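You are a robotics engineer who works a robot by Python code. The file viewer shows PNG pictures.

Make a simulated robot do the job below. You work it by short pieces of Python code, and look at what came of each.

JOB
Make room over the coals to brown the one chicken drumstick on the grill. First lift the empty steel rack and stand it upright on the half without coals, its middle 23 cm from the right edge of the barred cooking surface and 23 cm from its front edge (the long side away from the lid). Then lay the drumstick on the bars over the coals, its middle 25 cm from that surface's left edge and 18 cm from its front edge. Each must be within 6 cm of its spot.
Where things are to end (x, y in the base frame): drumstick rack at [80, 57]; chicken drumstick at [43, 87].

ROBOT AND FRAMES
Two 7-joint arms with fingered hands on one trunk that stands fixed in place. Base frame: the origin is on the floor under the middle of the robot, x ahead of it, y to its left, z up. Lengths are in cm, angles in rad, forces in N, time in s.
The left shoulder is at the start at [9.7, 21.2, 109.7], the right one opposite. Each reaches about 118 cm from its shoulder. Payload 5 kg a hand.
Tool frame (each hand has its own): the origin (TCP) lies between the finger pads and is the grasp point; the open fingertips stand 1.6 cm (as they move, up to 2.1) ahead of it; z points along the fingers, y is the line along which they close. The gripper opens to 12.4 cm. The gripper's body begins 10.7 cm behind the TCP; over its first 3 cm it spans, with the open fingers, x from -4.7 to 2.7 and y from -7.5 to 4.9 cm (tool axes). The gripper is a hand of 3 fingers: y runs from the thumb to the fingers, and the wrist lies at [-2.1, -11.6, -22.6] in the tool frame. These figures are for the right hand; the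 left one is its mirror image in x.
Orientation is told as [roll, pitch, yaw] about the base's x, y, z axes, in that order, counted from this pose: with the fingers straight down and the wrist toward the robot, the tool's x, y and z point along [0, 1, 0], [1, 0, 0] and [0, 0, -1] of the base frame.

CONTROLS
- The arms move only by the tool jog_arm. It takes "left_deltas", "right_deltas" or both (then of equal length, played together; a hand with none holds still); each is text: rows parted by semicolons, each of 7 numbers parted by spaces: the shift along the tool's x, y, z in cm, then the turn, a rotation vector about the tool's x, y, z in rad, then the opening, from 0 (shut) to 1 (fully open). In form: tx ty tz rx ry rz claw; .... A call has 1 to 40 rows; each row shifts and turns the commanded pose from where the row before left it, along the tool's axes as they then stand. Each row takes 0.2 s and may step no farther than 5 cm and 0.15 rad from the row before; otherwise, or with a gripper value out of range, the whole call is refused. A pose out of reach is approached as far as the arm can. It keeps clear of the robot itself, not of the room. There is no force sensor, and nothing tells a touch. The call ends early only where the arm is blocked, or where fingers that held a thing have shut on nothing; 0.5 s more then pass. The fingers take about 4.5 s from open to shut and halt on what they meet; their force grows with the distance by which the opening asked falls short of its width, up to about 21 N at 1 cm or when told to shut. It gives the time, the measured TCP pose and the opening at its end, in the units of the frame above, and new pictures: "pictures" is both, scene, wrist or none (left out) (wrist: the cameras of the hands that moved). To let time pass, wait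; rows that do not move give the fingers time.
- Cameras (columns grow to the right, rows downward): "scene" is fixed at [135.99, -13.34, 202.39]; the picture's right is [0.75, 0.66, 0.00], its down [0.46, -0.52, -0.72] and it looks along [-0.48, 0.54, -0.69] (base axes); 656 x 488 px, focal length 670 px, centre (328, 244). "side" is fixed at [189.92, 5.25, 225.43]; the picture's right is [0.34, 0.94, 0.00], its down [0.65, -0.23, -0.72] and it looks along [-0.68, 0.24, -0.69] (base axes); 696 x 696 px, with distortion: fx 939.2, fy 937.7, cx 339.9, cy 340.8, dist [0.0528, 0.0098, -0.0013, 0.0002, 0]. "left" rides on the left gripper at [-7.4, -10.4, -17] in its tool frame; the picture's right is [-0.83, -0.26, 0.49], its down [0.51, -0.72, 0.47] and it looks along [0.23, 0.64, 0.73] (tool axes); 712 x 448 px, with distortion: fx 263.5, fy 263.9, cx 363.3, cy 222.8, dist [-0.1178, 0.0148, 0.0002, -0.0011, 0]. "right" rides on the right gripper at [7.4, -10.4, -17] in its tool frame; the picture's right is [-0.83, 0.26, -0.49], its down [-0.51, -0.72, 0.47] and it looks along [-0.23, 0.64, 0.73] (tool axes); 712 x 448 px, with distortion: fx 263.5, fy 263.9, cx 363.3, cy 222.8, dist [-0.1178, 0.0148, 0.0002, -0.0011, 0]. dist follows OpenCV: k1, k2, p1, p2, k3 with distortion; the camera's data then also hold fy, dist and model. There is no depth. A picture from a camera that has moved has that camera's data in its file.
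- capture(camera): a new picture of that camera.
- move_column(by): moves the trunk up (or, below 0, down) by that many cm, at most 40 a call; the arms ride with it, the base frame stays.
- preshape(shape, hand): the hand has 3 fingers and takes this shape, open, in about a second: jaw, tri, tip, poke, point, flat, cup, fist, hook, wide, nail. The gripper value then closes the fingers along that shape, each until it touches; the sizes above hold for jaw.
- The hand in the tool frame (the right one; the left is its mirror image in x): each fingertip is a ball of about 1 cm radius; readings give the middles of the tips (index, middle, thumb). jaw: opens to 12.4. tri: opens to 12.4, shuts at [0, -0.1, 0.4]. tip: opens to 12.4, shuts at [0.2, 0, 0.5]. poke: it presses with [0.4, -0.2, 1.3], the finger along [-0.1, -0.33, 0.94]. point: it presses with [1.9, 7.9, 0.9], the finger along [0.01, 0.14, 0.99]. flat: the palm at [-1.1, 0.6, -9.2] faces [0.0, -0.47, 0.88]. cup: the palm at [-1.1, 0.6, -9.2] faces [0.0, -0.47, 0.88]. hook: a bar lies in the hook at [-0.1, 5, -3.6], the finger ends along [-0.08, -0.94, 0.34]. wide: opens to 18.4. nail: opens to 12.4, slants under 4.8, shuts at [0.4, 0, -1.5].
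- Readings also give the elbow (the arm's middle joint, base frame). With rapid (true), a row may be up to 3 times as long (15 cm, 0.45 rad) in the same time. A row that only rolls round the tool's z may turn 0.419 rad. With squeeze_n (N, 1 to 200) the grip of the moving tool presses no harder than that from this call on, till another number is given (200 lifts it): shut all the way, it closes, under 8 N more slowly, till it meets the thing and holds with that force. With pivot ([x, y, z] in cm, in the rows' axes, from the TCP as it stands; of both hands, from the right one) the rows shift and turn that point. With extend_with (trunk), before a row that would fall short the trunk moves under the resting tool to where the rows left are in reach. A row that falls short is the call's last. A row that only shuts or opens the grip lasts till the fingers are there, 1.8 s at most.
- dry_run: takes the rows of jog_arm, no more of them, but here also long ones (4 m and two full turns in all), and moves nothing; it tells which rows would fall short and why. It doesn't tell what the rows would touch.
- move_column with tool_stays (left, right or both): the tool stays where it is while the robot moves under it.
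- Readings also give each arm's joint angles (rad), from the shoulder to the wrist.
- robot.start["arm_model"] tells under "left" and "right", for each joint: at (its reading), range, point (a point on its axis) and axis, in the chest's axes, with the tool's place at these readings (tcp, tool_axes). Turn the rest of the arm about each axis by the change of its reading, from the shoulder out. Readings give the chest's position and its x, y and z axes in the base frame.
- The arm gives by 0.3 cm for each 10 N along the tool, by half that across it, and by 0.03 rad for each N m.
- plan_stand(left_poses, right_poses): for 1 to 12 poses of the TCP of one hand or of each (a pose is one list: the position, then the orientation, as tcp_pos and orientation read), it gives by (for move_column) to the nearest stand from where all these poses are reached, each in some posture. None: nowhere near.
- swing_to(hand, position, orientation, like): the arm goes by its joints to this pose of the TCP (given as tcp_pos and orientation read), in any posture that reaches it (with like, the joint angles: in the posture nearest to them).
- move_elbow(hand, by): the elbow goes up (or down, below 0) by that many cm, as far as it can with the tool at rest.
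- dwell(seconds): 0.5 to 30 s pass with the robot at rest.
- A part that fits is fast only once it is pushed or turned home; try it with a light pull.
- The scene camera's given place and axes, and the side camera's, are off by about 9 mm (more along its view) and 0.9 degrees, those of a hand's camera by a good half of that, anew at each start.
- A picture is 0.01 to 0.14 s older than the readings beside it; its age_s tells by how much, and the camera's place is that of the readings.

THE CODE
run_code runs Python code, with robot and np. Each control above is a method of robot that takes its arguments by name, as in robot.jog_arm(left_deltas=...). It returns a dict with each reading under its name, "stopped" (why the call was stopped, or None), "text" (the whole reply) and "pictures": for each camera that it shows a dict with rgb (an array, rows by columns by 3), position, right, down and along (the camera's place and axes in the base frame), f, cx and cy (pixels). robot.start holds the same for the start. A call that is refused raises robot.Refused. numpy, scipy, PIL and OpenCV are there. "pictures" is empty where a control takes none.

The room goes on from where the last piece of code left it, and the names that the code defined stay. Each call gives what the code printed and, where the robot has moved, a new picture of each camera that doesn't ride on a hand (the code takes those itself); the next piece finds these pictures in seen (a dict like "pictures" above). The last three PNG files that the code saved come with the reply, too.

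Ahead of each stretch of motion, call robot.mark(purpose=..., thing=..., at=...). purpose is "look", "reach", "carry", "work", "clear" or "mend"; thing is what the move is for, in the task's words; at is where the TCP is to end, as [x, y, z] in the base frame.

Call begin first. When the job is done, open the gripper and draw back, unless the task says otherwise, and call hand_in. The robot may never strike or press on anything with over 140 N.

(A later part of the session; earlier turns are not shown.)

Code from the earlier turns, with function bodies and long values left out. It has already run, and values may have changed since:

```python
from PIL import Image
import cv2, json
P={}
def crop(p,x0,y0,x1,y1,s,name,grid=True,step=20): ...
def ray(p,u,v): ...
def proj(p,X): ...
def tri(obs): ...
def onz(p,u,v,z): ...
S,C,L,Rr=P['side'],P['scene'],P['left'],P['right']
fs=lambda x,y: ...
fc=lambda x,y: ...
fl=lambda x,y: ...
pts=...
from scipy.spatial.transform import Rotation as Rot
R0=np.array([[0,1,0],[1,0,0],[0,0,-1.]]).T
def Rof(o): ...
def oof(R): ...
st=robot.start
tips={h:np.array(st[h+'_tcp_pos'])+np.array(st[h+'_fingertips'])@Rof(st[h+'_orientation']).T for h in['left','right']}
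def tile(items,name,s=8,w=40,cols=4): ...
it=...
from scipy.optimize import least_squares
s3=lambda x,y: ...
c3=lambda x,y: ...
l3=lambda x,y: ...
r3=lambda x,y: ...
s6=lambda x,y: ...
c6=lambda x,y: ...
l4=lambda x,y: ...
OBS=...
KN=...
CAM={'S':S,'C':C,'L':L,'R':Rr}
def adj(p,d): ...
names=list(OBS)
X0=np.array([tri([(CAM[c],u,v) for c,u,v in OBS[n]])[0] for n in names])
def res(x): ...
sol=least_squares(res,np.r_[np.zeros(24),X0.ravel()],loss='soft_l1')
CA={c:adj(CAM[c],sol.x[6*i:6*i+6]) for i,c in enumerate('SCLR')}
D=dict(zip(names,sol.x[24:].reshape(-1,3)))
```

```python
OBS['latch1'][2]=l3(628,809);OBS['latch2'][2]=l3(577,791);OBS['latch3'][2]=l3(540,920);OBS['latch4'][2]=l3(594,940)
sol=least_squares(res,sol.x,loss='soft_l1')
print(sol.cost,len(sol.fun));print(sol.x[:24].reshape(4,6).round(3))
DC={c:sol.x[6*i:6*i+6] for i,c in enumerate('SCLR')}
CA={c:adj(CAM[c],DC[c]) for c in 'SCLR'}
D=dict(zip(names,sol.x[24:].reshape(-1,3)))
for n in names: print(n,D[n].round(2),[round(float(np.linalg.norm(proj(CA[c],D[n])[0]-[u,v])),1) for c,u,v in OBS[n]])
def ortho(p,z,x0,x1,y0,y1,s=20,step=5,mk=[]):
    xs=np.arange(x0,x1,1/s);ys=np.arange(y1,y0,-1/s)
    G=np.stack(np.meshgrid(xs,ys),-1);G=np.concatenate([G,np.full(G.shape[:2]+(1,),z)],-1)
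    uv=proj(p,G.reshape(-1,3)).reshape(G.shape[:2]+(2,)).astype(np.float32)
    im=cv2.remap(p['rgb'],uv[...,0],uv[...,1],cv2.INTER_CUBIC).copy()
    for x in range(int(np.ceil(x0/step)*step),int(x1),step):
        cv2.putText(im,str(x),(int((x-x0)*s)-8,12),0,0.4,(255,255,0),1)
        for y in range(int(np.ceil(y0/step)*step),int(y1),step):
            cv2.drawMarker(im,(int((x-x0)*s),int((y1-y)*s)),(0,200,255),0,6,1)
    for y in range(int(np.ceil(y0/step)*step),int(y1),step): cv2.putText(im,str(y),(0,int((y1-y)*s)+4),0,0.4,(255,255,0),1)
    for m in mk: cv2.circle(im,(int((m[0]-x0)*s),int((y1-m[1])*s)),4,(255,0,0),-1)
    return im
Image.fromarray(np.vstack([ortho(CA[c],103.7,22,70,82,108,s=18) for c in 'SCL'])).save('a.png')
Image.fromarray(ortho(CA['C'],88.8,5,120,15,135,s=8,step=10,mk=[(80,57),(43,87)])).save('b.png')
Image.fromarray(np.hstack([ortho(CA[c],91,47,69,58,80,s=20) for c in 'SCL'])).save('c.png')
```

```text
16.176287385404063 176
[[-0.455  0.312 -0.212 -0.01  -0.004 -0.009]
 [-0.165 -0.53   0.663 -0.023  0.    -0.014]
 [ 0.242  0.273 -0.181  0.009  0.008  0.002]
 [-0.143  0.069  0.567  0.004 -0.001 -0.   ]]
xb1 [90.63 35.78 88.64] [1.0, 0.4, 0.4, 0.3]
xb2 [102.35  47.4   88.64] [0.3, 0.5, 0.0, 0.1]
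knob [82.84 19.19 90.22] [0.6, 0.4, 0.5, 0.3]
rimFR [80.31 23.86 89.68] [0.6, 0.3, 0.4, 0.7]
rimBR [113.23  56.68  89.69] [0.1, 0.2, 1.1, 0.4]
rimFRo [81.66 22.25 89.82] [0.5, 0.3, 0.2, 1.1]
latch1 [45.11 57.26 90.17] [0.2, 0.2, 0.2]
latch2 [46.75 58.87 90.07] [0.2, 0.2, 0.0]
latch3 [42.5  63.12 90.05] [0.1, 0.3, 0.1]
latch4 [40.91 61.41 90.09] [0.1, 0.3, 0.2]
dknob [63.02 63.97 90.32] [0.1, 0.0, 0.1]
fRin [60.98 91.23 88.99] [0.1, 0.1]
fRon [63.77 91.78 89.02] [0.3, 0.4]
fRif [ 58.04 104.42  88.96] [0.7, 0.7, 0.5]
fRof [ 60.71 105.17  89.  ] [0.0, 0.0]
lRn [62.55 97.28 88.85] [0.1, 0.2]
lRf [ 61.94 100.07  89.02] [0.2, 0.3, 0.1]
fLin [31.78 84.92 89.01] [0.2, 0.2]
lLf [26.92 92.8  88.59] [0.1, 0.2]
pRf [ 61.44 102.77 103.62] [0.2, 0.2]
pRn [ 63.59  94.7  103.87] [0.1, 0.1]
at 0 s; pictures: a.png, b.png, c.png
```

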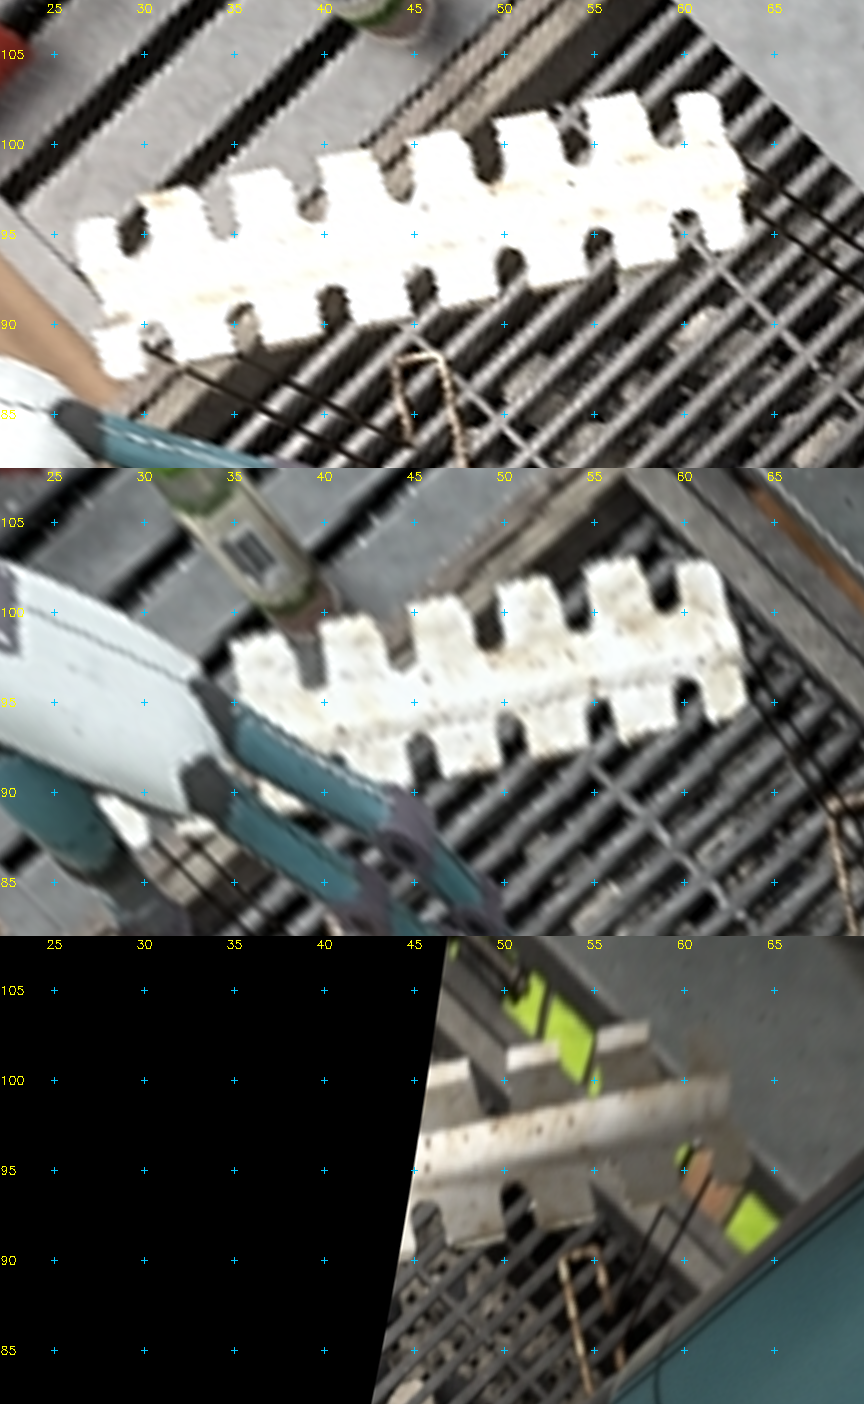

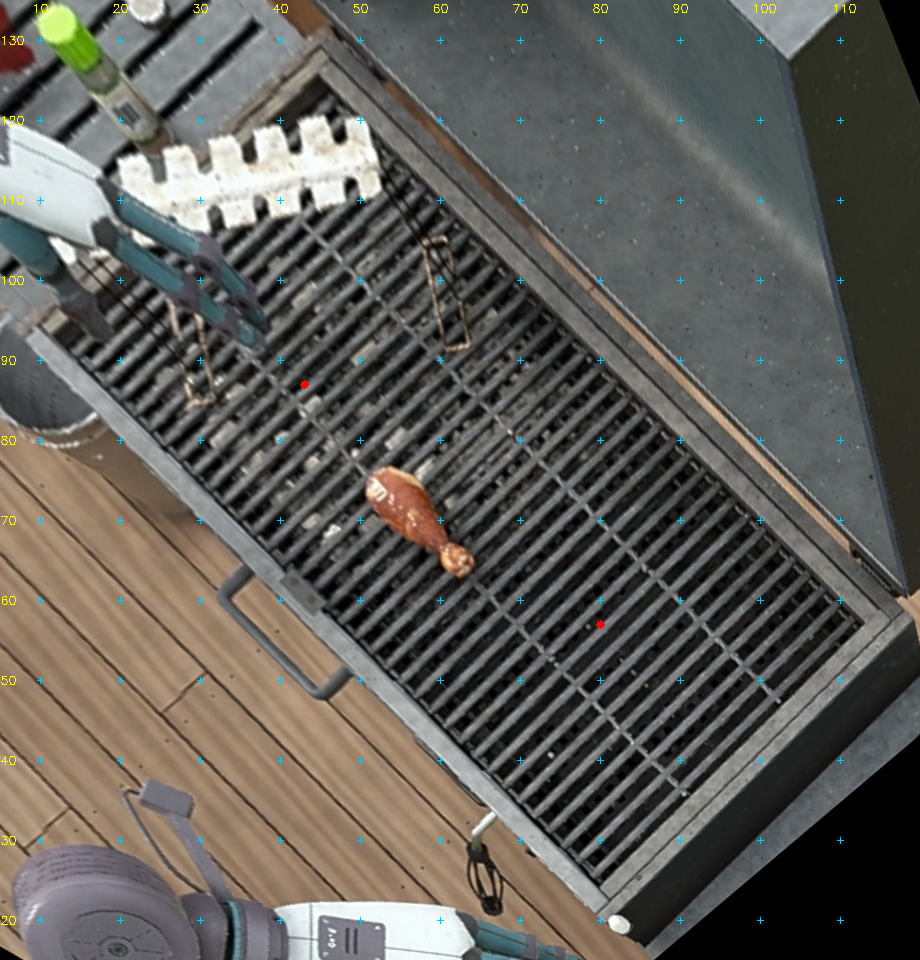

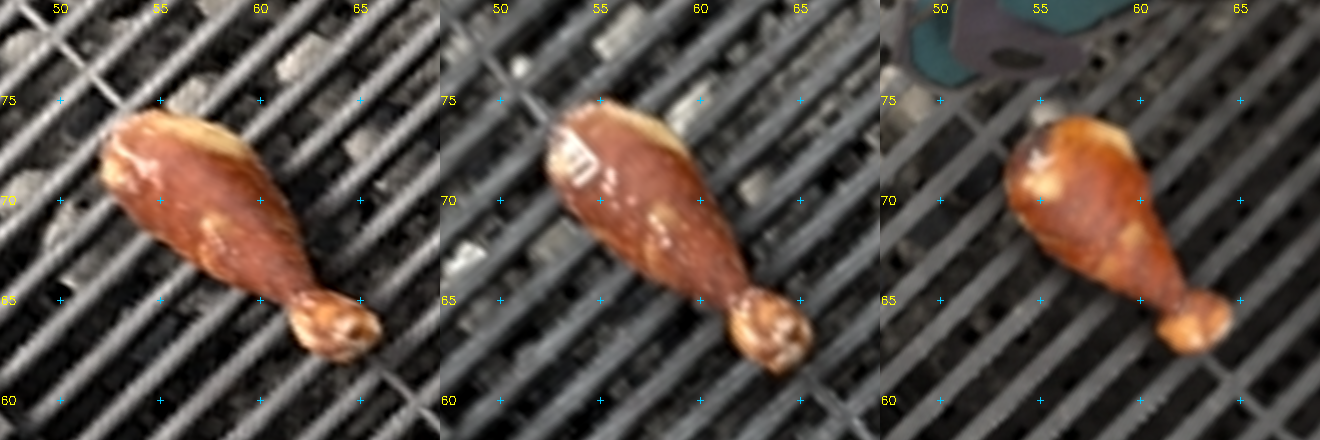

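```python
print('lid top corner',tri([(CA['C'],598,205),(CA['S'],545,333)]))
print('lid low corner',tri([(CA['C'],522,416),(CA['R'],150,70)]))
print('lid handle foot',tri([(CA['C'],580,88),(CA['S'],646,223)]))
print('jar cap',tri([(CA['C'],337.5,77),(CA['S'],557.5,153)]))
from scipy.spatial.transform import Slerp
def Ry(yaw): return Rof([0,0,yaw])
def rows_from(poses,p,R):
    out=[]
    for q,Q,g in poses:
        t=R.T@(np.array(q)-p);r=Rot.from_matrix(R.T@Q).as_rotvec()
        out.append(' '.join(f'{v:.4f}' for v in [*t,*r])+f' {g:.3f}');p=np.array(q,float);R=Q
    return '; '.join(out)
cur=robot.start
def now(): return np.array(cur['left_tcp_pos'],float),Rof(cur['left_orientation'])
y1=np.radians(101.7);y2=np.radians(126);y3=np.radians(43)
plan=[([44.8,95,112],Ry(y1),1),([44.8,95,102.5],Ry(y1),1),([44.8,95,113],Ry(y1),1),([80,57,113],Ry(y2),1),([80,57,102.5],Ry(y2),1),([80,57,112],Ry(y2),1),
([57,70.5,108],Ry(y3),1),([57,70.5,91],Ry(y3),1),([57,70.5,97],Ry(y3),1),([41.5,89,97],Ry(y3),1),([41.5,89,91],Ry(y3),1),([41.5,89,110],Ry(y3),1)]
r=robot.dry_run(left_deltas=rows_from(plan,*now()));print(r['text'])
```

```text
lid top corner (array([119.24,  57.72, 144.99]), [0.02, 0.02])
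lid low corner (array([119.28,  57.2 ,  94.01]), [0.01, 0.01])
lid handle foot (array([105.32,  80.97, 145.73]), [0.01, 0.01])
jar cap (array([ 16.94, 126.52,  93.29]), [0.0, 0.0])
left hand would fall short: row 4, 5, 6, 7 (row 4: joint 6 at its end (1 is at the shoulder); short by 50.3 cm and 0.419 rad; another posture of the arm reaches the last pose; with extend_with the robot looks for a place from which the rows are in reach)
left fingertips at the last pose, as now bent (base frame): [[47.1, 93.2, 109.6], [45.4, 95.0, 109.5], [36.1, 84.1, 109.8]]
at 0 s; pictures: scene, side
```

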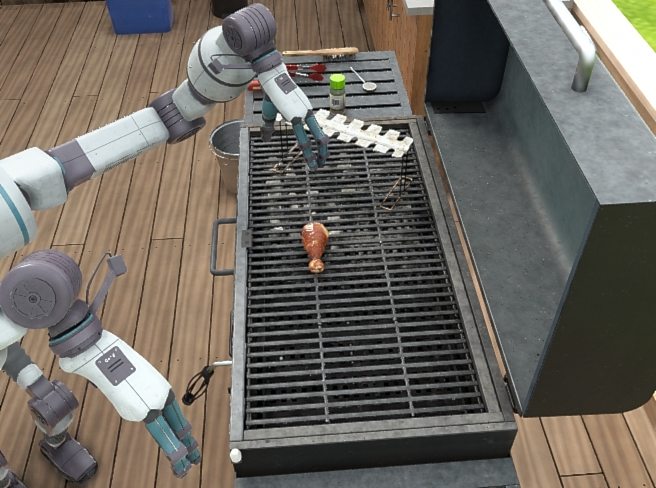

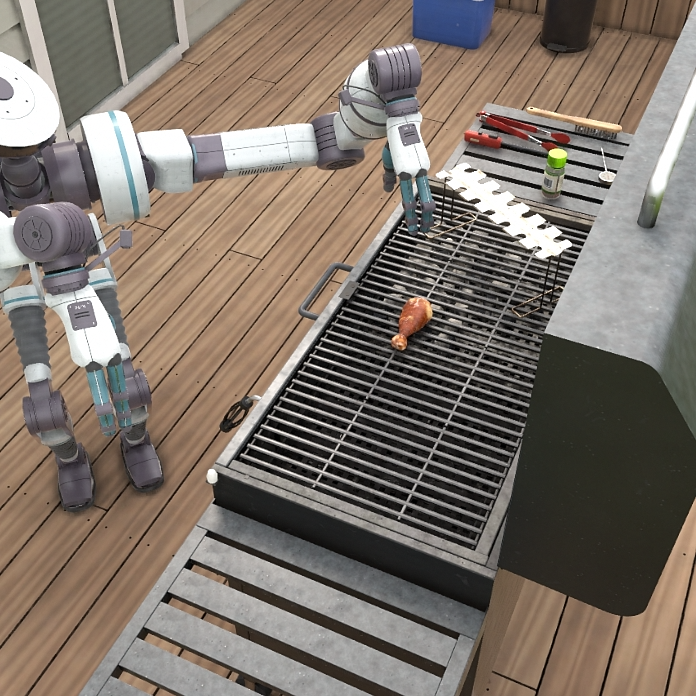

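```python
AM=robot.start['arm_model']['left']
q_at=np.array(AM['at']);rng=np.array(AM['range']);PT=np.array(AM['point']);AX=np.array(AM['axis']);AX/=np.linalg.norm(AX,axis=1)[:,None]
def fk(q,cp=None,cR=None):
    cp=np.array(cur['chest position']) if cp is None else cp
    cR=np.array(cur['chest axes']).T if cR is None else cR
    R=np.eye(3);t=np.zeros(3);J=[]
    for i in range(7):
        J.append(cp+cR@(R@PT[i]+t))
        Ri=Rot.from_rotvec(AX[i]*(q[i]-q_at[i])).as_matrix()
        t=t+R@(PT[i]-Ri@PT[i]);R=R@Ri
    return cp+cR@(R@np.array(AM['tcp'])+t),cR@R@np.array(AM['tool_axes']).T,np.array(J)
print(fk(q_at))
def ik(p,R,q0,cp=None,ez=None):
    def f(q):
        a,B,J=fk(q,cp)
        r=np.r_[a-p,30*Rot.from_matrix(R.T@B).as_rotvec(),0.02*(q-q0)]
        if ez is not None: r=np.r_[r,0.3*(J[3][2]-ez)]
        return r
    s=least_squares(f,q0);return s.x,np.linalg.norm(s.fun[:6])
for nm,p,yaws in [('rack',[44.8,95,102.5],[101.7]),('rackup',[44.8,95,111],[101.7]),('mid',[62,76,111],[60,80,101.7]),('dst',[80,57,109],[-45,80,101.7,115,126]),('drum',[57,70.5,91],[43])]:
    for y in yaws:
        for ez in (105,115,125,133):
            q,e=ik(np.array(p),Ry(np.radians(y)),q_at,ez=ez)
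            print(nm,y,ez,q.round(2),round(e,2),fk(q)[2][3].round(0))
```

```text
(array([ 53.432381,  67.65    , 116.981943]), array([[ 5.82900000e-05,  1.00000991e+00,  5.82900000e-05],
       [ 1.00000000e+00, -1.00000000e-04,  1.00000000e-04],
       [ 8.12600000e-05,  5.82900000e-05, -1.00000991e+00]]), array([[  9.6552  ,  12.84    , 109.6042  ],
       [  9.6552  ,  21.21    , 109.6042  ],
       [  9.629832,  35.47    , 107.973219],
       [ 12.001365,  69.05    , 106.801268],
       [ 21.787684,  71.71    , 117.269949],
       [ 41.844278,  69.79    , 139.533949],
       [ 45.154472,  69.79    , 135.14106 ]]))
rack 101.7 105 [ 0.    1.41  1.14  1.47  0.68 -1.91  1.21] 0.0 [  8.  69. 105.]
rack 101.7 115 [-1.44  1.36  2.27  1.47  1.   -1.71  1.39] 0.0 [  4.  69. 115.]
rack 101.7 125 [-1.99  1.18  2.52  1.47  1.26 -1.48  1.5 ] 0.0 [  4.  66. 125.]
rack 101.7 133 [-2.26  1.02  2.51  1.47  1.49 -1.27  1.54] 0.0 [  6.  63. 133.]
rackup 101.7 105 [-2.21  1.73  3.63  1.39  0.45 -2.06  0.99] 0.0 [ 14.  69. 105.]
rackup 101.7 115 [-1.57  1.43  2.62  1.39  0.9  -1.87  1.25] 0.0 [  7.  69. 115.]
rackup 101.7 125 [-2.02  1.21  2.73  1.39  1.22 -1.64  1.38] 0.0 [  5.  66. 125.]
rackup 101.7 133 [-2.22  1.02  2.65  1.39  1.47 -1.43  1.43] 0.0 [  6.  63. 133.]
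mid 60 105 [ 1.48  1.35 -0.16  1.63  0.8  -1.92  0.84] 0.0 [ 20.  68. 105.]
mid 60 115 [ 0.31  1.66  0.74  1.63  1.09 -1.69  1.01] 0.0 [ 14.  69. 115.]
mid 60 125 [-2.36  1.25  3.18  1.63  1.32 -1.44  1.1 ] 0.0 [ 11.  67. 125.]
mid 60 133 [ 0.75  2.09 -0.14  1.63  1.5  -1.23  1.14] 0.0 [ 10.  63. 133.]
mid 80 105 [ 1.66  1.28 -0.33  1.6   0.62 -2.11  1.08] 0.0 [ 24.  67. 105.]
mid 80 115 [-0.27  1.7   1.33  1.6   0.98 -1.9   1.3 ] 0.0 [ 18.  68. 115.]
mid 80 125 [ 0.54  1.89  0.28  1.6   1.25 -1.67  1.42] 0.0 [ 14.  66. 125.]
mid 80 133 [-2.54  1.06  3.14  1.6   1.44 -1.46  1.47] 0.0 [ 14.  63. 133.]
mid 101.7 105 [ 1.78  1.19 -0.44  1.51  0.43 -2.31  1.29] 0.0 [ 28.  65. 105.]
mid 101.7 115 [-0.55  1.78  1.6   1.51  0.91 -2.13  1.58] 0.0 [ 22.  67. 115.]
mid 101.7 125 [ 0.26  1.91  0.54  1.51  1.23 -1.9   1.72] 0.0 [ 19.  66. 125.]
mid 101.7 133 [ 0.42  2.1   0.16  1.51  1.46 -1.69  1.77] 0.0 [ 18.  62. 133.]
dst -45 105 [ 1.93  0.95 -0.46  1.14  1.44 -1.8  -0.68] 0.0 [ 39.  59. 105.]
dst -45 115 [ 2.39  1.14 -1.36  1.14  1.92 -1.48 -0.72] 0.0 [ 32.  63. 115.]
dst -45 125 [-0.2   2.07  0.88  1.14  2.35 -1.26 -0.86] 0.0 [ 30.  62. 125.]
dst -45 133 [ 0.02  2.24  0.34  1.14  2.78 -1.13 -1.07] 0.0 [ 30.  58. 133.]
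dst 80 105 [ 1.97  0.87 -0.69  1.44  0.45 -2.21  1.27] 0.0 [ 42.  56. 105.]
dst 80 115 [ 2.36  1.02 -1.34  1.44  0.91 -2.03  1.54] 0.0 [ 37.  60. 115.]
dst 80 125 [-0.33  2.15  1.12  1.44  1.23 -1.8   1.67] 0.0 [ 34.  59. 125.]
dst 80 133 [-0.07  2.28  0.66  1.44  1.47 -1.59  1.72] 0.0 [ 33.  56. 133.]
dst 101.7 105 [ 1.99  0.76 -0.65  1.3   0.25 -2.39  1.46] 0.0 [ 46.  53. 105.]
dst 101.7 115 [ 2.33  0.92 -1.31  1.3   0.87 -2.23  1.8 ] 0.0 [ 41.  57. 115.]
dst 101.7 125 [-0.41  2.24  1.17  1.3   1.28 -1.99  1.95] 0.0 [ 38.  57. 125.]
dst 101.7 133 [-0.16  2.36  0.69  1.3   1.57 -1.77  1.99] 0.0 [ 37.  53. 133.]
dst 115 105 [ 1.99  0.69 -0.59  1.19  0.1  -2.48  1.55] 0.0 [ 48.  50. 105.]
dst 115 115 [-0.82  2.28  1.86  1.19  0.86 -2.33  1.97] 0.0 [ 43.  55. 115.]
dst 115 125 [-0.44  2.29  1.18  1.19  1.33 -2.09  2.12] 0.0 [ 40.  55. 125.]
dst 115 133 [-0.2   2.42  0.67  1.19  1.66 -1.86  2.14] 0.0 [ 39.  51. 133.]
dst 126 105 [ 2.    0.61 -0.5   1.09 -0.07 -2.53  1.61] 0.0 [ 50.  47. 105.]
dst 126 115 [-0.83  2.33  1.88  1.09  0.86 -2.4   2.11] 0.0 [ 45.  54. 115.]
dst 126 125 [-0.46  2.34  1.18  1.09  1.39 -2.16  2.26] 0.0 [ 42.  53. 125.]
dst 126 133 [-0.23  2.47  0.63  1.09  1.77 -1.92  2.26] 0.0 [ 41.  49. 133.]
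drum 43 105 [-0.44  1.35  1.24  1.97  1.02 -1.38  0.93] 0.0 [  4.  69. 105.]
drum 43 115 [-1.44  1.33  2.05  1.97  1.12 -1.17  1.05] 0.0 [  3.  68. 115.]
drum 43 125 [-2.02  1.18  2.43  1.97  1.22 -0.94  1.16] 0.0 [  4.  66. 125.]
drum 43 133 [-2.29  1.02  2.53  1.97  1.28 -0.73  1.26] 0.0 [  7.  63. 133.]
at 0 s; pictures: none, as the robot has not moved
```

```python
for dz in (0,10,20):
  for yy in (101.7,112):
    y2=np.radians(yy);o=np.array([0,0,-dz])
    plan=[([44.8,95,112],Ry(y1),1),([44.8,95,102.5],Ry(y1),1),([44.8,95,111],Ry(y1),1),([62,76,111],Ry((y1+y2)/2),1),([80,57,111],Ry(y2),1),([80,57,102.5],Ry(y2),1)]
    plan=[(np.array(p)+o,R,g) for p,R,g in plan]
    r=robot.dry_run(left_deltas=rows_from(plan,*now()));print(dz,yy,r['text'].split('\n')[0])
print(robot.plan_stand(left_poses=[[44.8,95,102.5,0,0,y1],[80,57,111,0,0,2.0],[57,70.5,91,0,0,.75]])['text'])
```

```text
0 101.7 left hand would fall short: row 4, 5, 6 (row 4: joint 6 at its end (1 is at the shoulder); short by 19.8 cm and 0.0 rad; another posture of the arm reaches the last pose; with extend_with the robot looks for a place from which the rows are in reach)
0 112 left hand would fall short: row 4, 5, 6 (row 4: joint 1, 6 at its end (1 is at the shoulder); short by 20.1 cm and 0.07 rad; another posture of the arm reaches the last pose; with extend_with the robot looks for a place from which the rows are in reach)
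10 101.7 every row is in reach
10 112 every row is in reach
20 101.7 every row is in reach
20 112 every row is in reach
by: 0.0
at 0 s; pictures: scene, side
```

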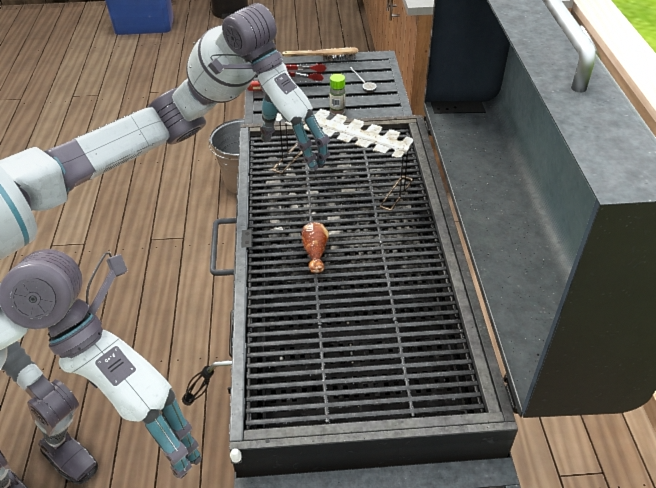

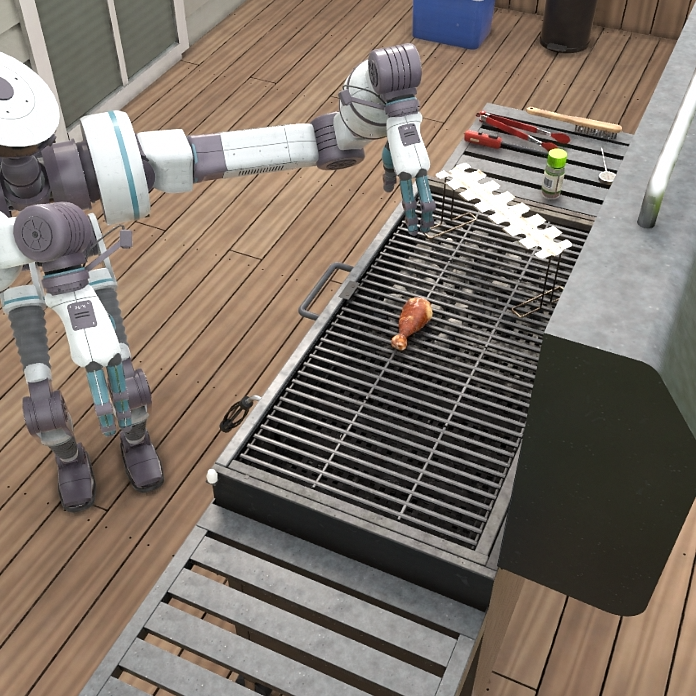

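```python
robot.mark(purpose='reach',thing='drumstick rack',at=[44.8,95,102.5])
cur=robot.move_column(by=14,tool_stays='both');print(cur['text'])
for yy in (110,116):
    y2=np.radians(yy)
    plan=[([44.8,95,112],Ry(y1),1),([44.8,95,102.5],Ry(y1),1),([44.8,95,112],Ry(y1),1),([62,76,112],Ry((y1+y2)/2),1),([80,57,112],Ry(y2),1),([80,57,102.5],Ry(y2),1),([80,57,110],Ry(y2),1),
([57,70.5,106],Ry(y3),1),([57,70.5,91],Ry(y3),1),([57,70.5,97],Ry(y3),1),([41.5,89,97],Ry(y3),1),([41.5,89,91],Ry(y3),1),([41.5,89,110],Ry(y3),1)]
    r=robot.dry_run(left_deltas=rows_from(plan,*now()));print(yy,r['text'].split('\n')[0])
```

```text
t: 2.6
left_tcp_pos: [53.52, 67.61, 116.87]
left_orientation: [0.0, 0.001, -0.001]
left_grip_width: 12.38
left_shape: jaw
left_fingertips: [[-0.92, 7.13, 0.38], [1.61, 7.07, 0.47], [-0.03, -7.16, 0.18]]
left_joint angles: [0.466, 1.227, 0.761, 1.831, 1.326, -1.7, 0.017]
left_elbow: [9.66, 67.11, 109.16]
right_tcp_pos: [85.74, 5.93, 119.83]
right_orientation: [0.0, 0.0, 0.001]
right_grip_width: 12.38
right_shape: jaw
right_fingertips: [[0.85, 7.08, 0.35], [-1.64, 7.16, 0.46], [0.01, -7.23, 0.2]]
right_joint angles: [2.297, 0.342, -1.504, 1.442, -1.941, 1.452, -2.033]
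right_elbow: [51.97, -34.01, 134.29]
trunk travel left (down, up): [-42.6, 13.8]
chest position: [5.55, 0.0, 123.89]
chest axes: [[0.8839, 0.0, -0.4677], [0.0, 1.0, 0.0001], [0.4677, -0.0001, 0.8839]]
110 every row is in reach
116 every row is in reach
at 3 s; pictures: scene, side
```

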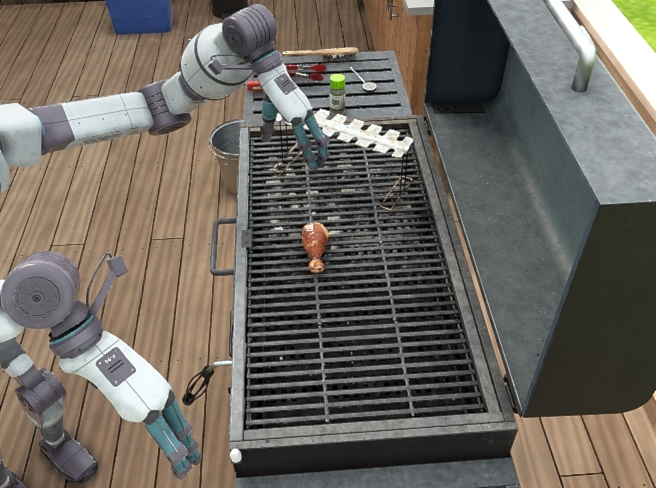

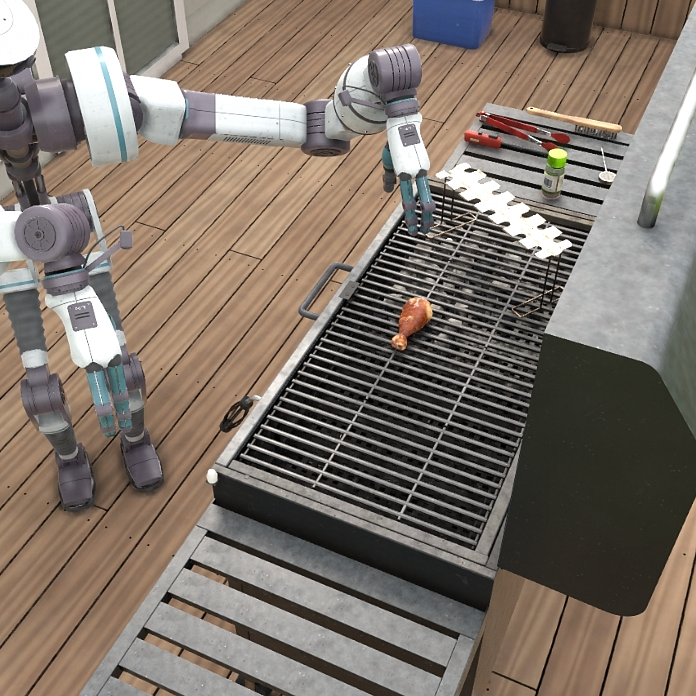

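```python
from scipy.special import comb
def curve(ctrl,R1,g0,g1=None,vmax=4.0,wmax=0.13,nmin=3,rs=(0,1),start=None,gs=(0,1)):
    p,R=now() if start is None else start
    g1=g0 if g1 is None else g1
    Cc=np.vstack([p,ctrl]);n=len(Cc)-1
    u=np.linspace(0,1,400)[:,None]
    B=sum(comb(n,i)*u**i*(1-u)**(n-i)*Cc[i] for i in range(n+1))
    s=np.r_[0,np.cumsum(np.linalg.norm(np.diff(B,axis=0),axis=1))]+1e-9*np.arange(400);s/=s[-1]
    rv=Rot.from_matrix(R.T@R1).as_rotvec()
    for N in range(nmin,41):
        t=(np.arange(N)+.5)/N;v=np.minimum(1,np.minimum(t,1-t)/0.22);f=np.cumsum(v)/v.sum()
        Q=np.stack([np.interp(f,s,B[:,k]) for k in range(3)],1)
        fr=np.clip((f-rs[0])/(rs[1]-rs[0]),0,1);fg=np.clip((f-gs[0])/(gs[1]-gs[0]),0,1)
        if np.linalg.norm(np.diff(np.vstack([p,Q]),axis=0),axis=1).max()<=vmax and np.diff(np.r_[0,fr]).max()*np.linalg.norm(rv)<=wmax: break
    return [(Q[i],R@Rot.from_rotvec(rv*fr[i]).as_matrix(),g0+(g1-g0)*fg[i]) for i in range(N)]
def go(poses,start=None,**kw):
    global cur
    rows=rows_from(poses,*(now() if start is None else start))
    d=robot.dry_run(left_deltas=rows)['text'].split('\n')[0]
    if 'every row' not in d: print('NOT MOVED',d);return None
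    cur=robot.jog_arm(left_deltas=rows,pictures='wrist',**kw)
    print(len(poses),'rows; stopped:',cur['stopped'])
    for k in cur:
        if k.startswith('left') or k in('t','chest position'): print(k,cur[k])
    Image.fromarray(cur['pictures']['left']['rgb']).resize((1424,896),Image.BICUBIC).save('w.png')
    return cur
# hand camera correction, kept in the tool frame
Rs=Rof(robot.start['left_orientation']);dLt=np.r_[Rs.T@DC['L'][:3],Rs.T@DC['L'][3:]]
def Lcam(r):
    R=Rof(r['left_orientation']);return adj(r['pictures']['left'],np.r_[R@dLt[:3],R@dLt[3:]])
robot.mark(purpose='reach',thing='drumstick rack',at=[44.8,95,102.5])
r1=go(curve([[45.5,93,117],[44.8,95,109.5]],Ry(y1),1))
L1=Lcam(r1)
Image.fromarray(ortho(L1,103.7,22,70,82,108,s=24)).save('a.png')
```

```text
18 rows; stopped: None
t 6.6
left_tcp_pos [44.7, 95.01, 109.67]
left_orientation [-0.005, 0.003, 1.772]
left_grip_width 12.38
left_shape jaw
left_fingertips [[-0.92, 7.13, 0.38], [1.61, 7.07, 0.47], [-0.03, -7.16, 0.18]]
left_joint angles [0.386, 1.281, 0.693, 1.47, 0.49, -1.909, 1.152]
left_elbow [8.94, 67.36, 111.22]
left joints allow a turn about the tool's z of [2.443, -1.745]
chest position [5.58, 0.01, 123.9]
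at 7 s; pictures: scene, side, w.png, a.png
```

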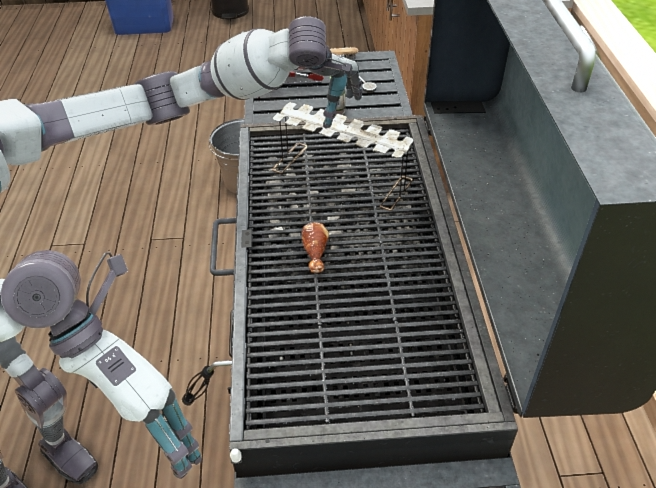

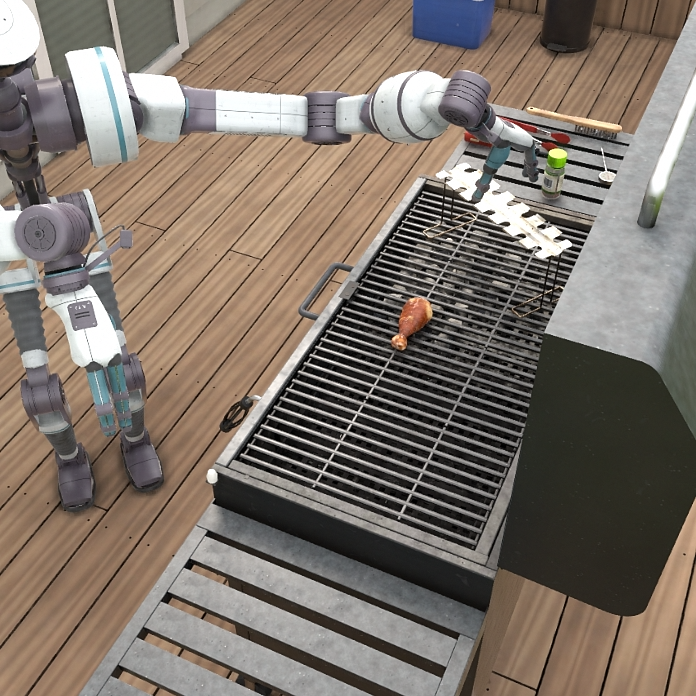

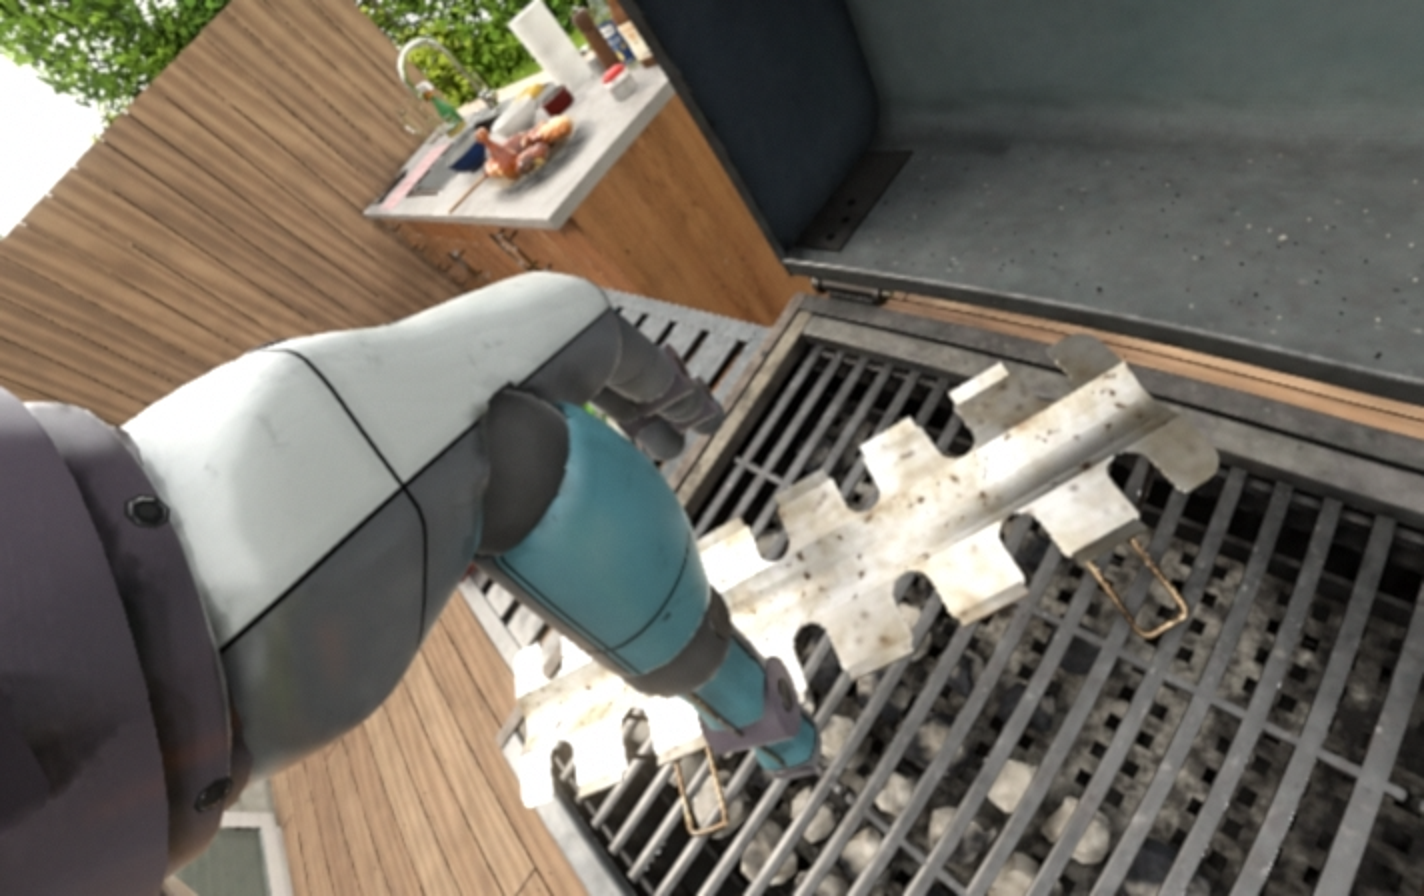

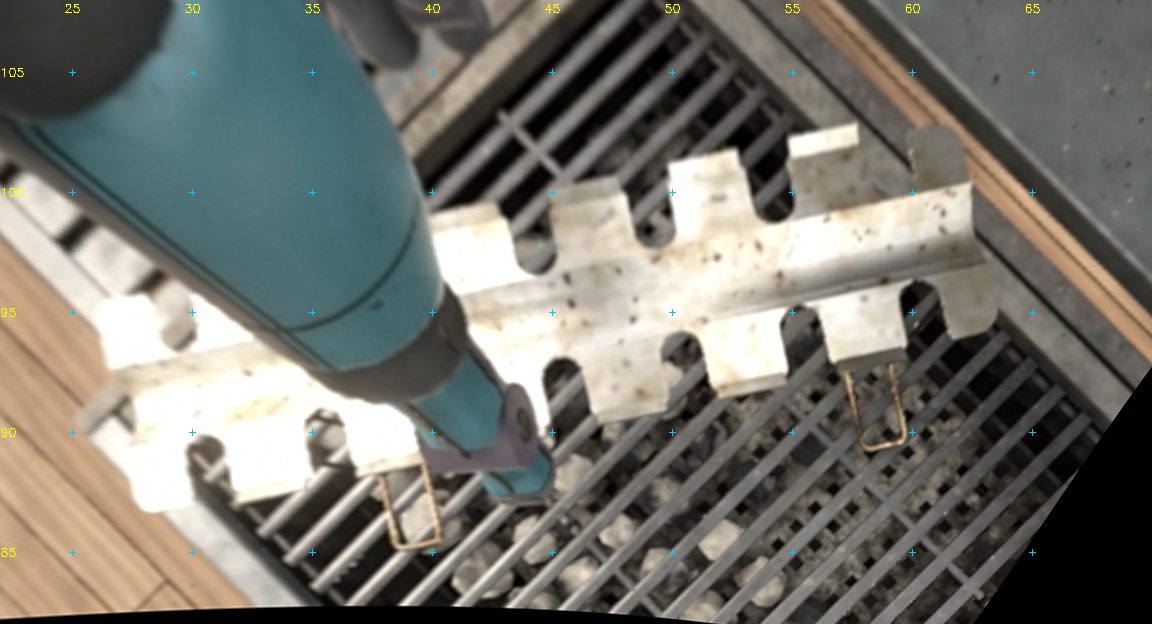

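```python
S1=adj(seen['side'],DC['S']);C1=adj(seen['scene'],DC['C'])
crop(S1,440,100,580,230,7,'a.png')
w=lambda x,y:(L1,x/2-.5,y/2-.5)
l0=lambda x,y:(CA['L'],190+x/4-.5,240+y/4-.5)
u=np.array([np.cos(np.radians(11.7)),np.sin(np.radians(11.7)),0]);v=np.array([-u[1],u[0],0]);c0=np.array([44.85,94.9,0])
for nm,o in {'far tab6 R':[w(1001,362),l0(143,512)],'far tab5 R':[w(907,417),l0(158,632)],'near tab5 R':[w(1027,592),l0(360,742)],'near tab 5 L':[w(964,625),l0(360,742)],'foot':[w(1146,638),(CA['C'],*c6(755,668)[1:])],'footL':[w(726,826),(CA['C'],*c6(158,464)[1:])]}.items():
    print(nm,*tri(o))
for nm,px in {'far4 L':(778,489),'far4 R':(823,470),'far3 R':(737,518),'near4 L':(853,678),'near4 R':(913,650),'near3 R':(806,698),'near5 L':(964,625),'near5 R':(1027,592),'far5 L':(860,443),'far5 R':(907,417),'near2 L':(668,762),'near2 R':(706,744),'near1 L':(584,797)}.items():
    X=onz(*w(*px),103.85);print(nm,X,round((X-c0)@u,2),round((X-c0)@v,2))
```

```text
far tab6 R [ 58.   103.11 103.2 ] [0.23, 0.23]
far tab5 R [ 52.77 101.73 103.57] [0.28, 0.28]
near tab5 R [ 51.02  92.91 101.43] [3.82, 3.82]
near tab 5 L [ 49.5   92.59 101.16] [2.38, 2.38]
foot [60.98 91.05 89.09] [0.06, 0.06]
footL [32.08 84.69 89.37] [0.0, 0.0]
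far4 L [ 45.12 100.35 103.85] 1.37 5.28
far4 R [ 47.72 100.51 103.85] 3.95 4.91
far3 R [ 42.54  99.5  103.85] -1.33 4.97
near4 L [ 47.04  90.39 103.85] 1.23 -4.86
near4 R [ 49.76  90.94 103.85] 4.0 -4.87
near3 R [ 44.83  89.98 103.85] -1.02 -4.81
near5 L [ 51.99  91.41 103.85] 6.28 -4.87
near5 R [ 54.7   92.01 103.85] 9.06 -4.83
far5 L [ 49.92 101.26 103.85] 6.25 5.2
far5 R [ 52.54 101.73 103.85] 8.92 5.13
near2 L [ 37.54  88.25 103.85] -8.51 -5.03
near2 R [ 39.68  88.8  103.85] -6.3 -4.92
near1 L [ 32.34  87.06 103.85] -13.84 -5.14
at 7 s; pictures: a.png
```

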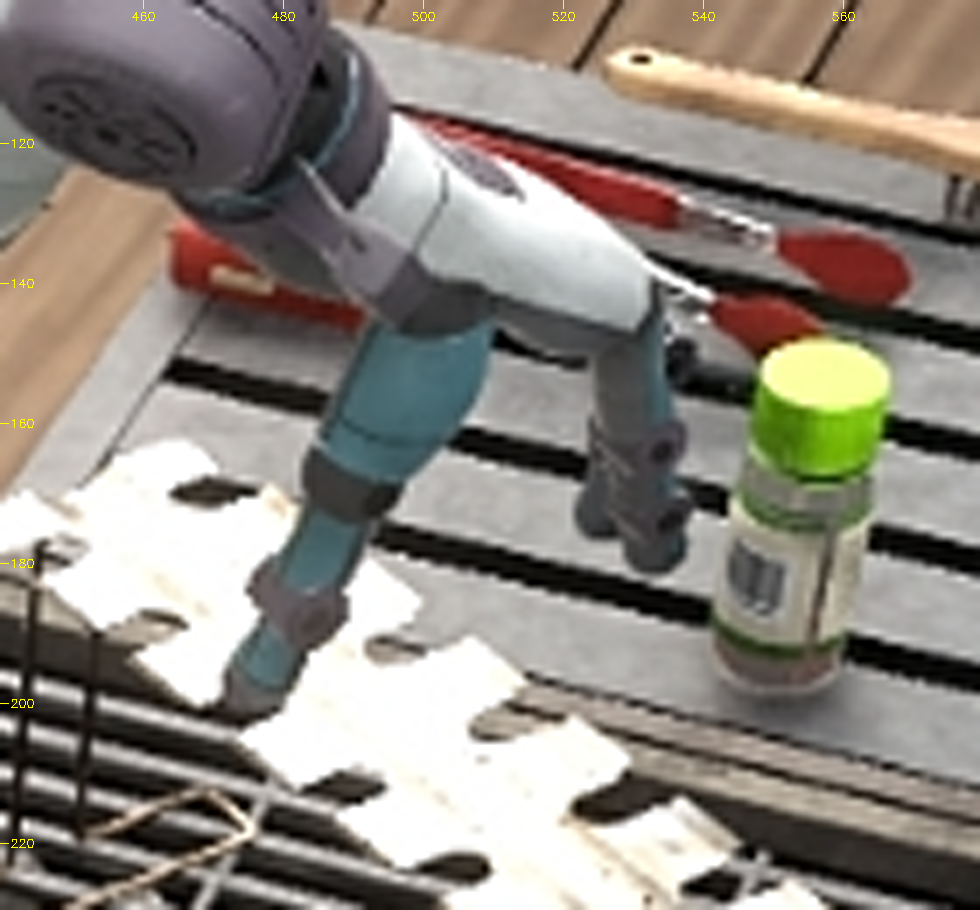

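```python
crop(C1,295,45,385,140,10,'a.png',step=10)
crop(CA['C'],245,75,340,180,10,'b.png',step=10)
crop(S1,460,135,550,210,11,'c.png',step=10)
```

```text
at 7 s; pictures: a.png, b.png, c.png
```

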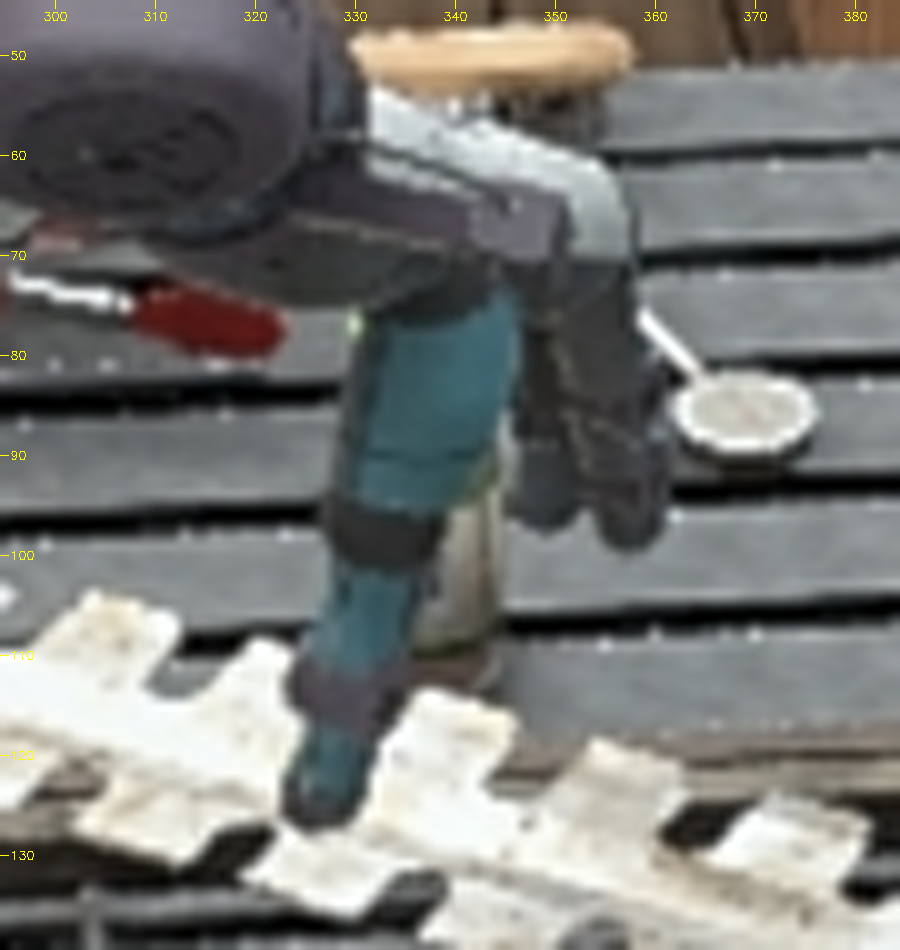

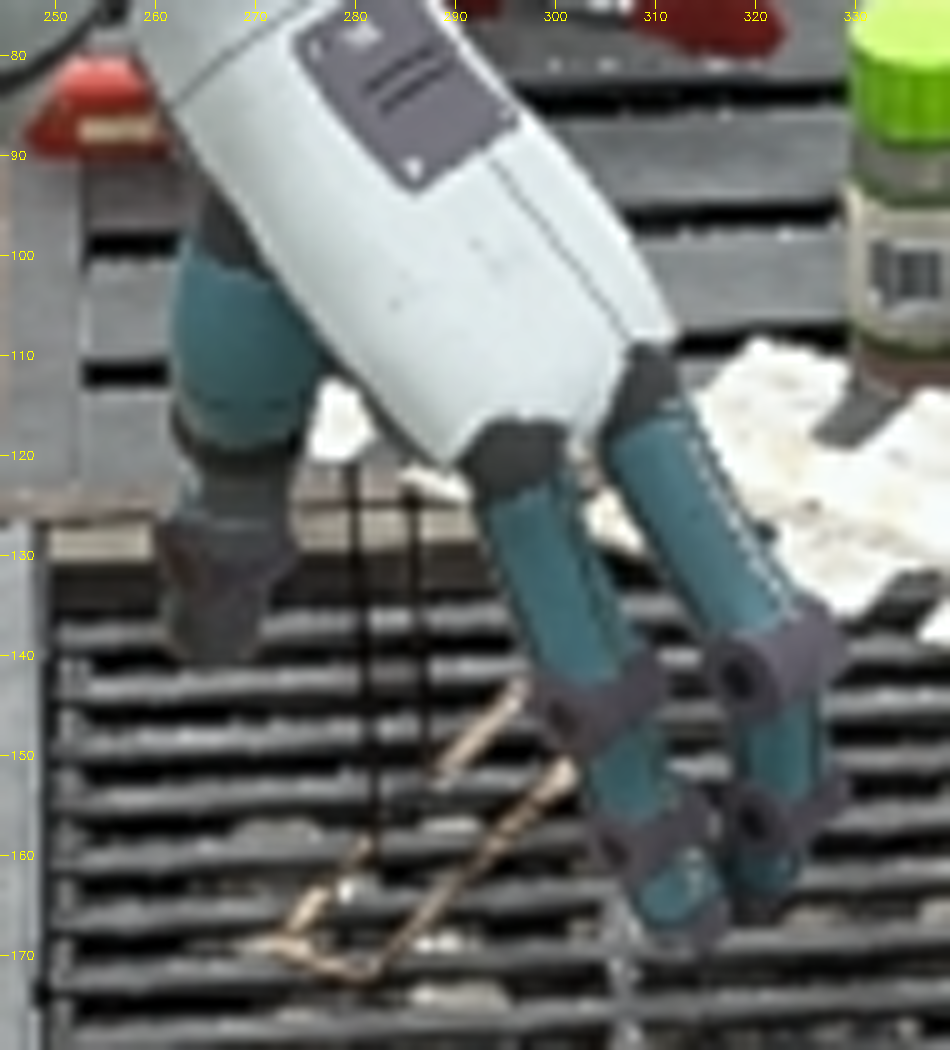

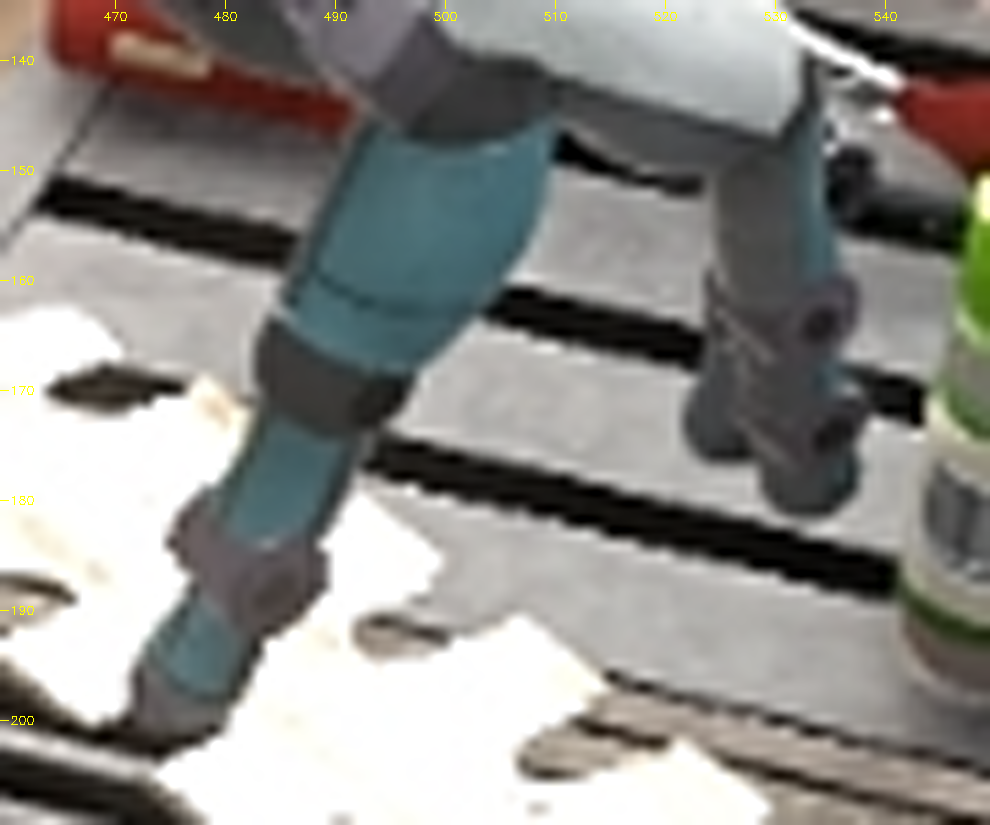

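```python
def intool(p,r):
    R=Rof(r['left_orientation']);q=dict(p);q['position']=R.T@(p['position']-np.array(r['left_tcp_pos']))
    for k in('right','down','along'): q[k]=R.T@p[k]
    return q
tC1,tS1,tC0,tL=intool(C1,r1),intool(S1,r1),intool(CA['C'],robot.start),intool(L1,r1)
a=lambda x,y:(tC1,295+x/10-.5,45+y/10-.5)
b=lambda x,y:(tC0,245+x/10-.5,75+y/10-.5)
c=lambda x,y:(tS1,460+x/11-.5,135+y/11-.5)
for nm,o in {'thumb tip':[a(322,790),b(212,628),c(182,695)],'thumb IP':[a(345,690),b(226,560),c(248,565),(tL,376,353)],'thumb MCP':[a(385,530),b(238,440),c(335,375),(tL,335,318)],
'index tip':[a(630,512),b(682,905),c(808,472)],'index DIP':[a(622,455),b(650,835),c(805,410)],'index PIP':[a(612,385),b(595,705),c(785,315)],
'mid tip':[a(545,495),b(760,870),c(722,420)]}.items(): print(nm,*tri(o))
```

```text
thumb tip [-0.1  -7.35  0.34] [0.17, 0.06, 0.22]
thumb IP [-0.29 -6.36 -2.13] [0.11, 0.08, 0.13, 0.07]
thumb MCP [-0.67 -5.09 -6.05] [0.05, 0.2, 0.11, 0.24]
index tip [-0.98  7.14  0.22] [0.05, 0.09, 0.14]
index DIP [-1.15  6.6  -1.57] [0.26, 0.06, 0.21]
index PIP [-1.41  5.39 -4.34] [0.2, 0.05, 0.24]
mid tip [1.49 7.21 0.55] [0.1, 0.09, 0.01]
at 7 s; pictures: none, as the robot has not moved
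```

```python
G=c0-2.2*u+0.08*v+[0,0,102.9]
robot.mark(purpose='reach',thing='drumstick rack',at=G.round(1).tolist())
ps=curve([G+[0,0,4.5],G],Ry(y1),1,vmax=1.8)
r2=go(ps)
L2=Lcam(r2)
Image.fromarray(ortho(L2,103.7,30,60,84,106,s=30)).save('a.png')
```

```text
6 rows; stopped: None
t 8.3
left_tcp_pos [42.67, 94.52, 102.87]
left_orientation [0.003, -0.001, 1.779]
left_grip_width 12.38
left_shape jaw
left_fingertips [[-0.92, 7.13, 0.38], [1.61, 7.07, 0.47], [-0.03, -7.16, 0.18]]
left_joint angles [0.305, 1.161, 0.754, 1.536, 0.41, -1.878, 1.152]
left_elbow [6.9, 65.9, 105.84]
left joints allow a turn about the tool's z of [2.618, -1.92]
chest position [5.59, 0.01, 123.94]
at 8 s; pictures: scene, side, w.png, a.png
```

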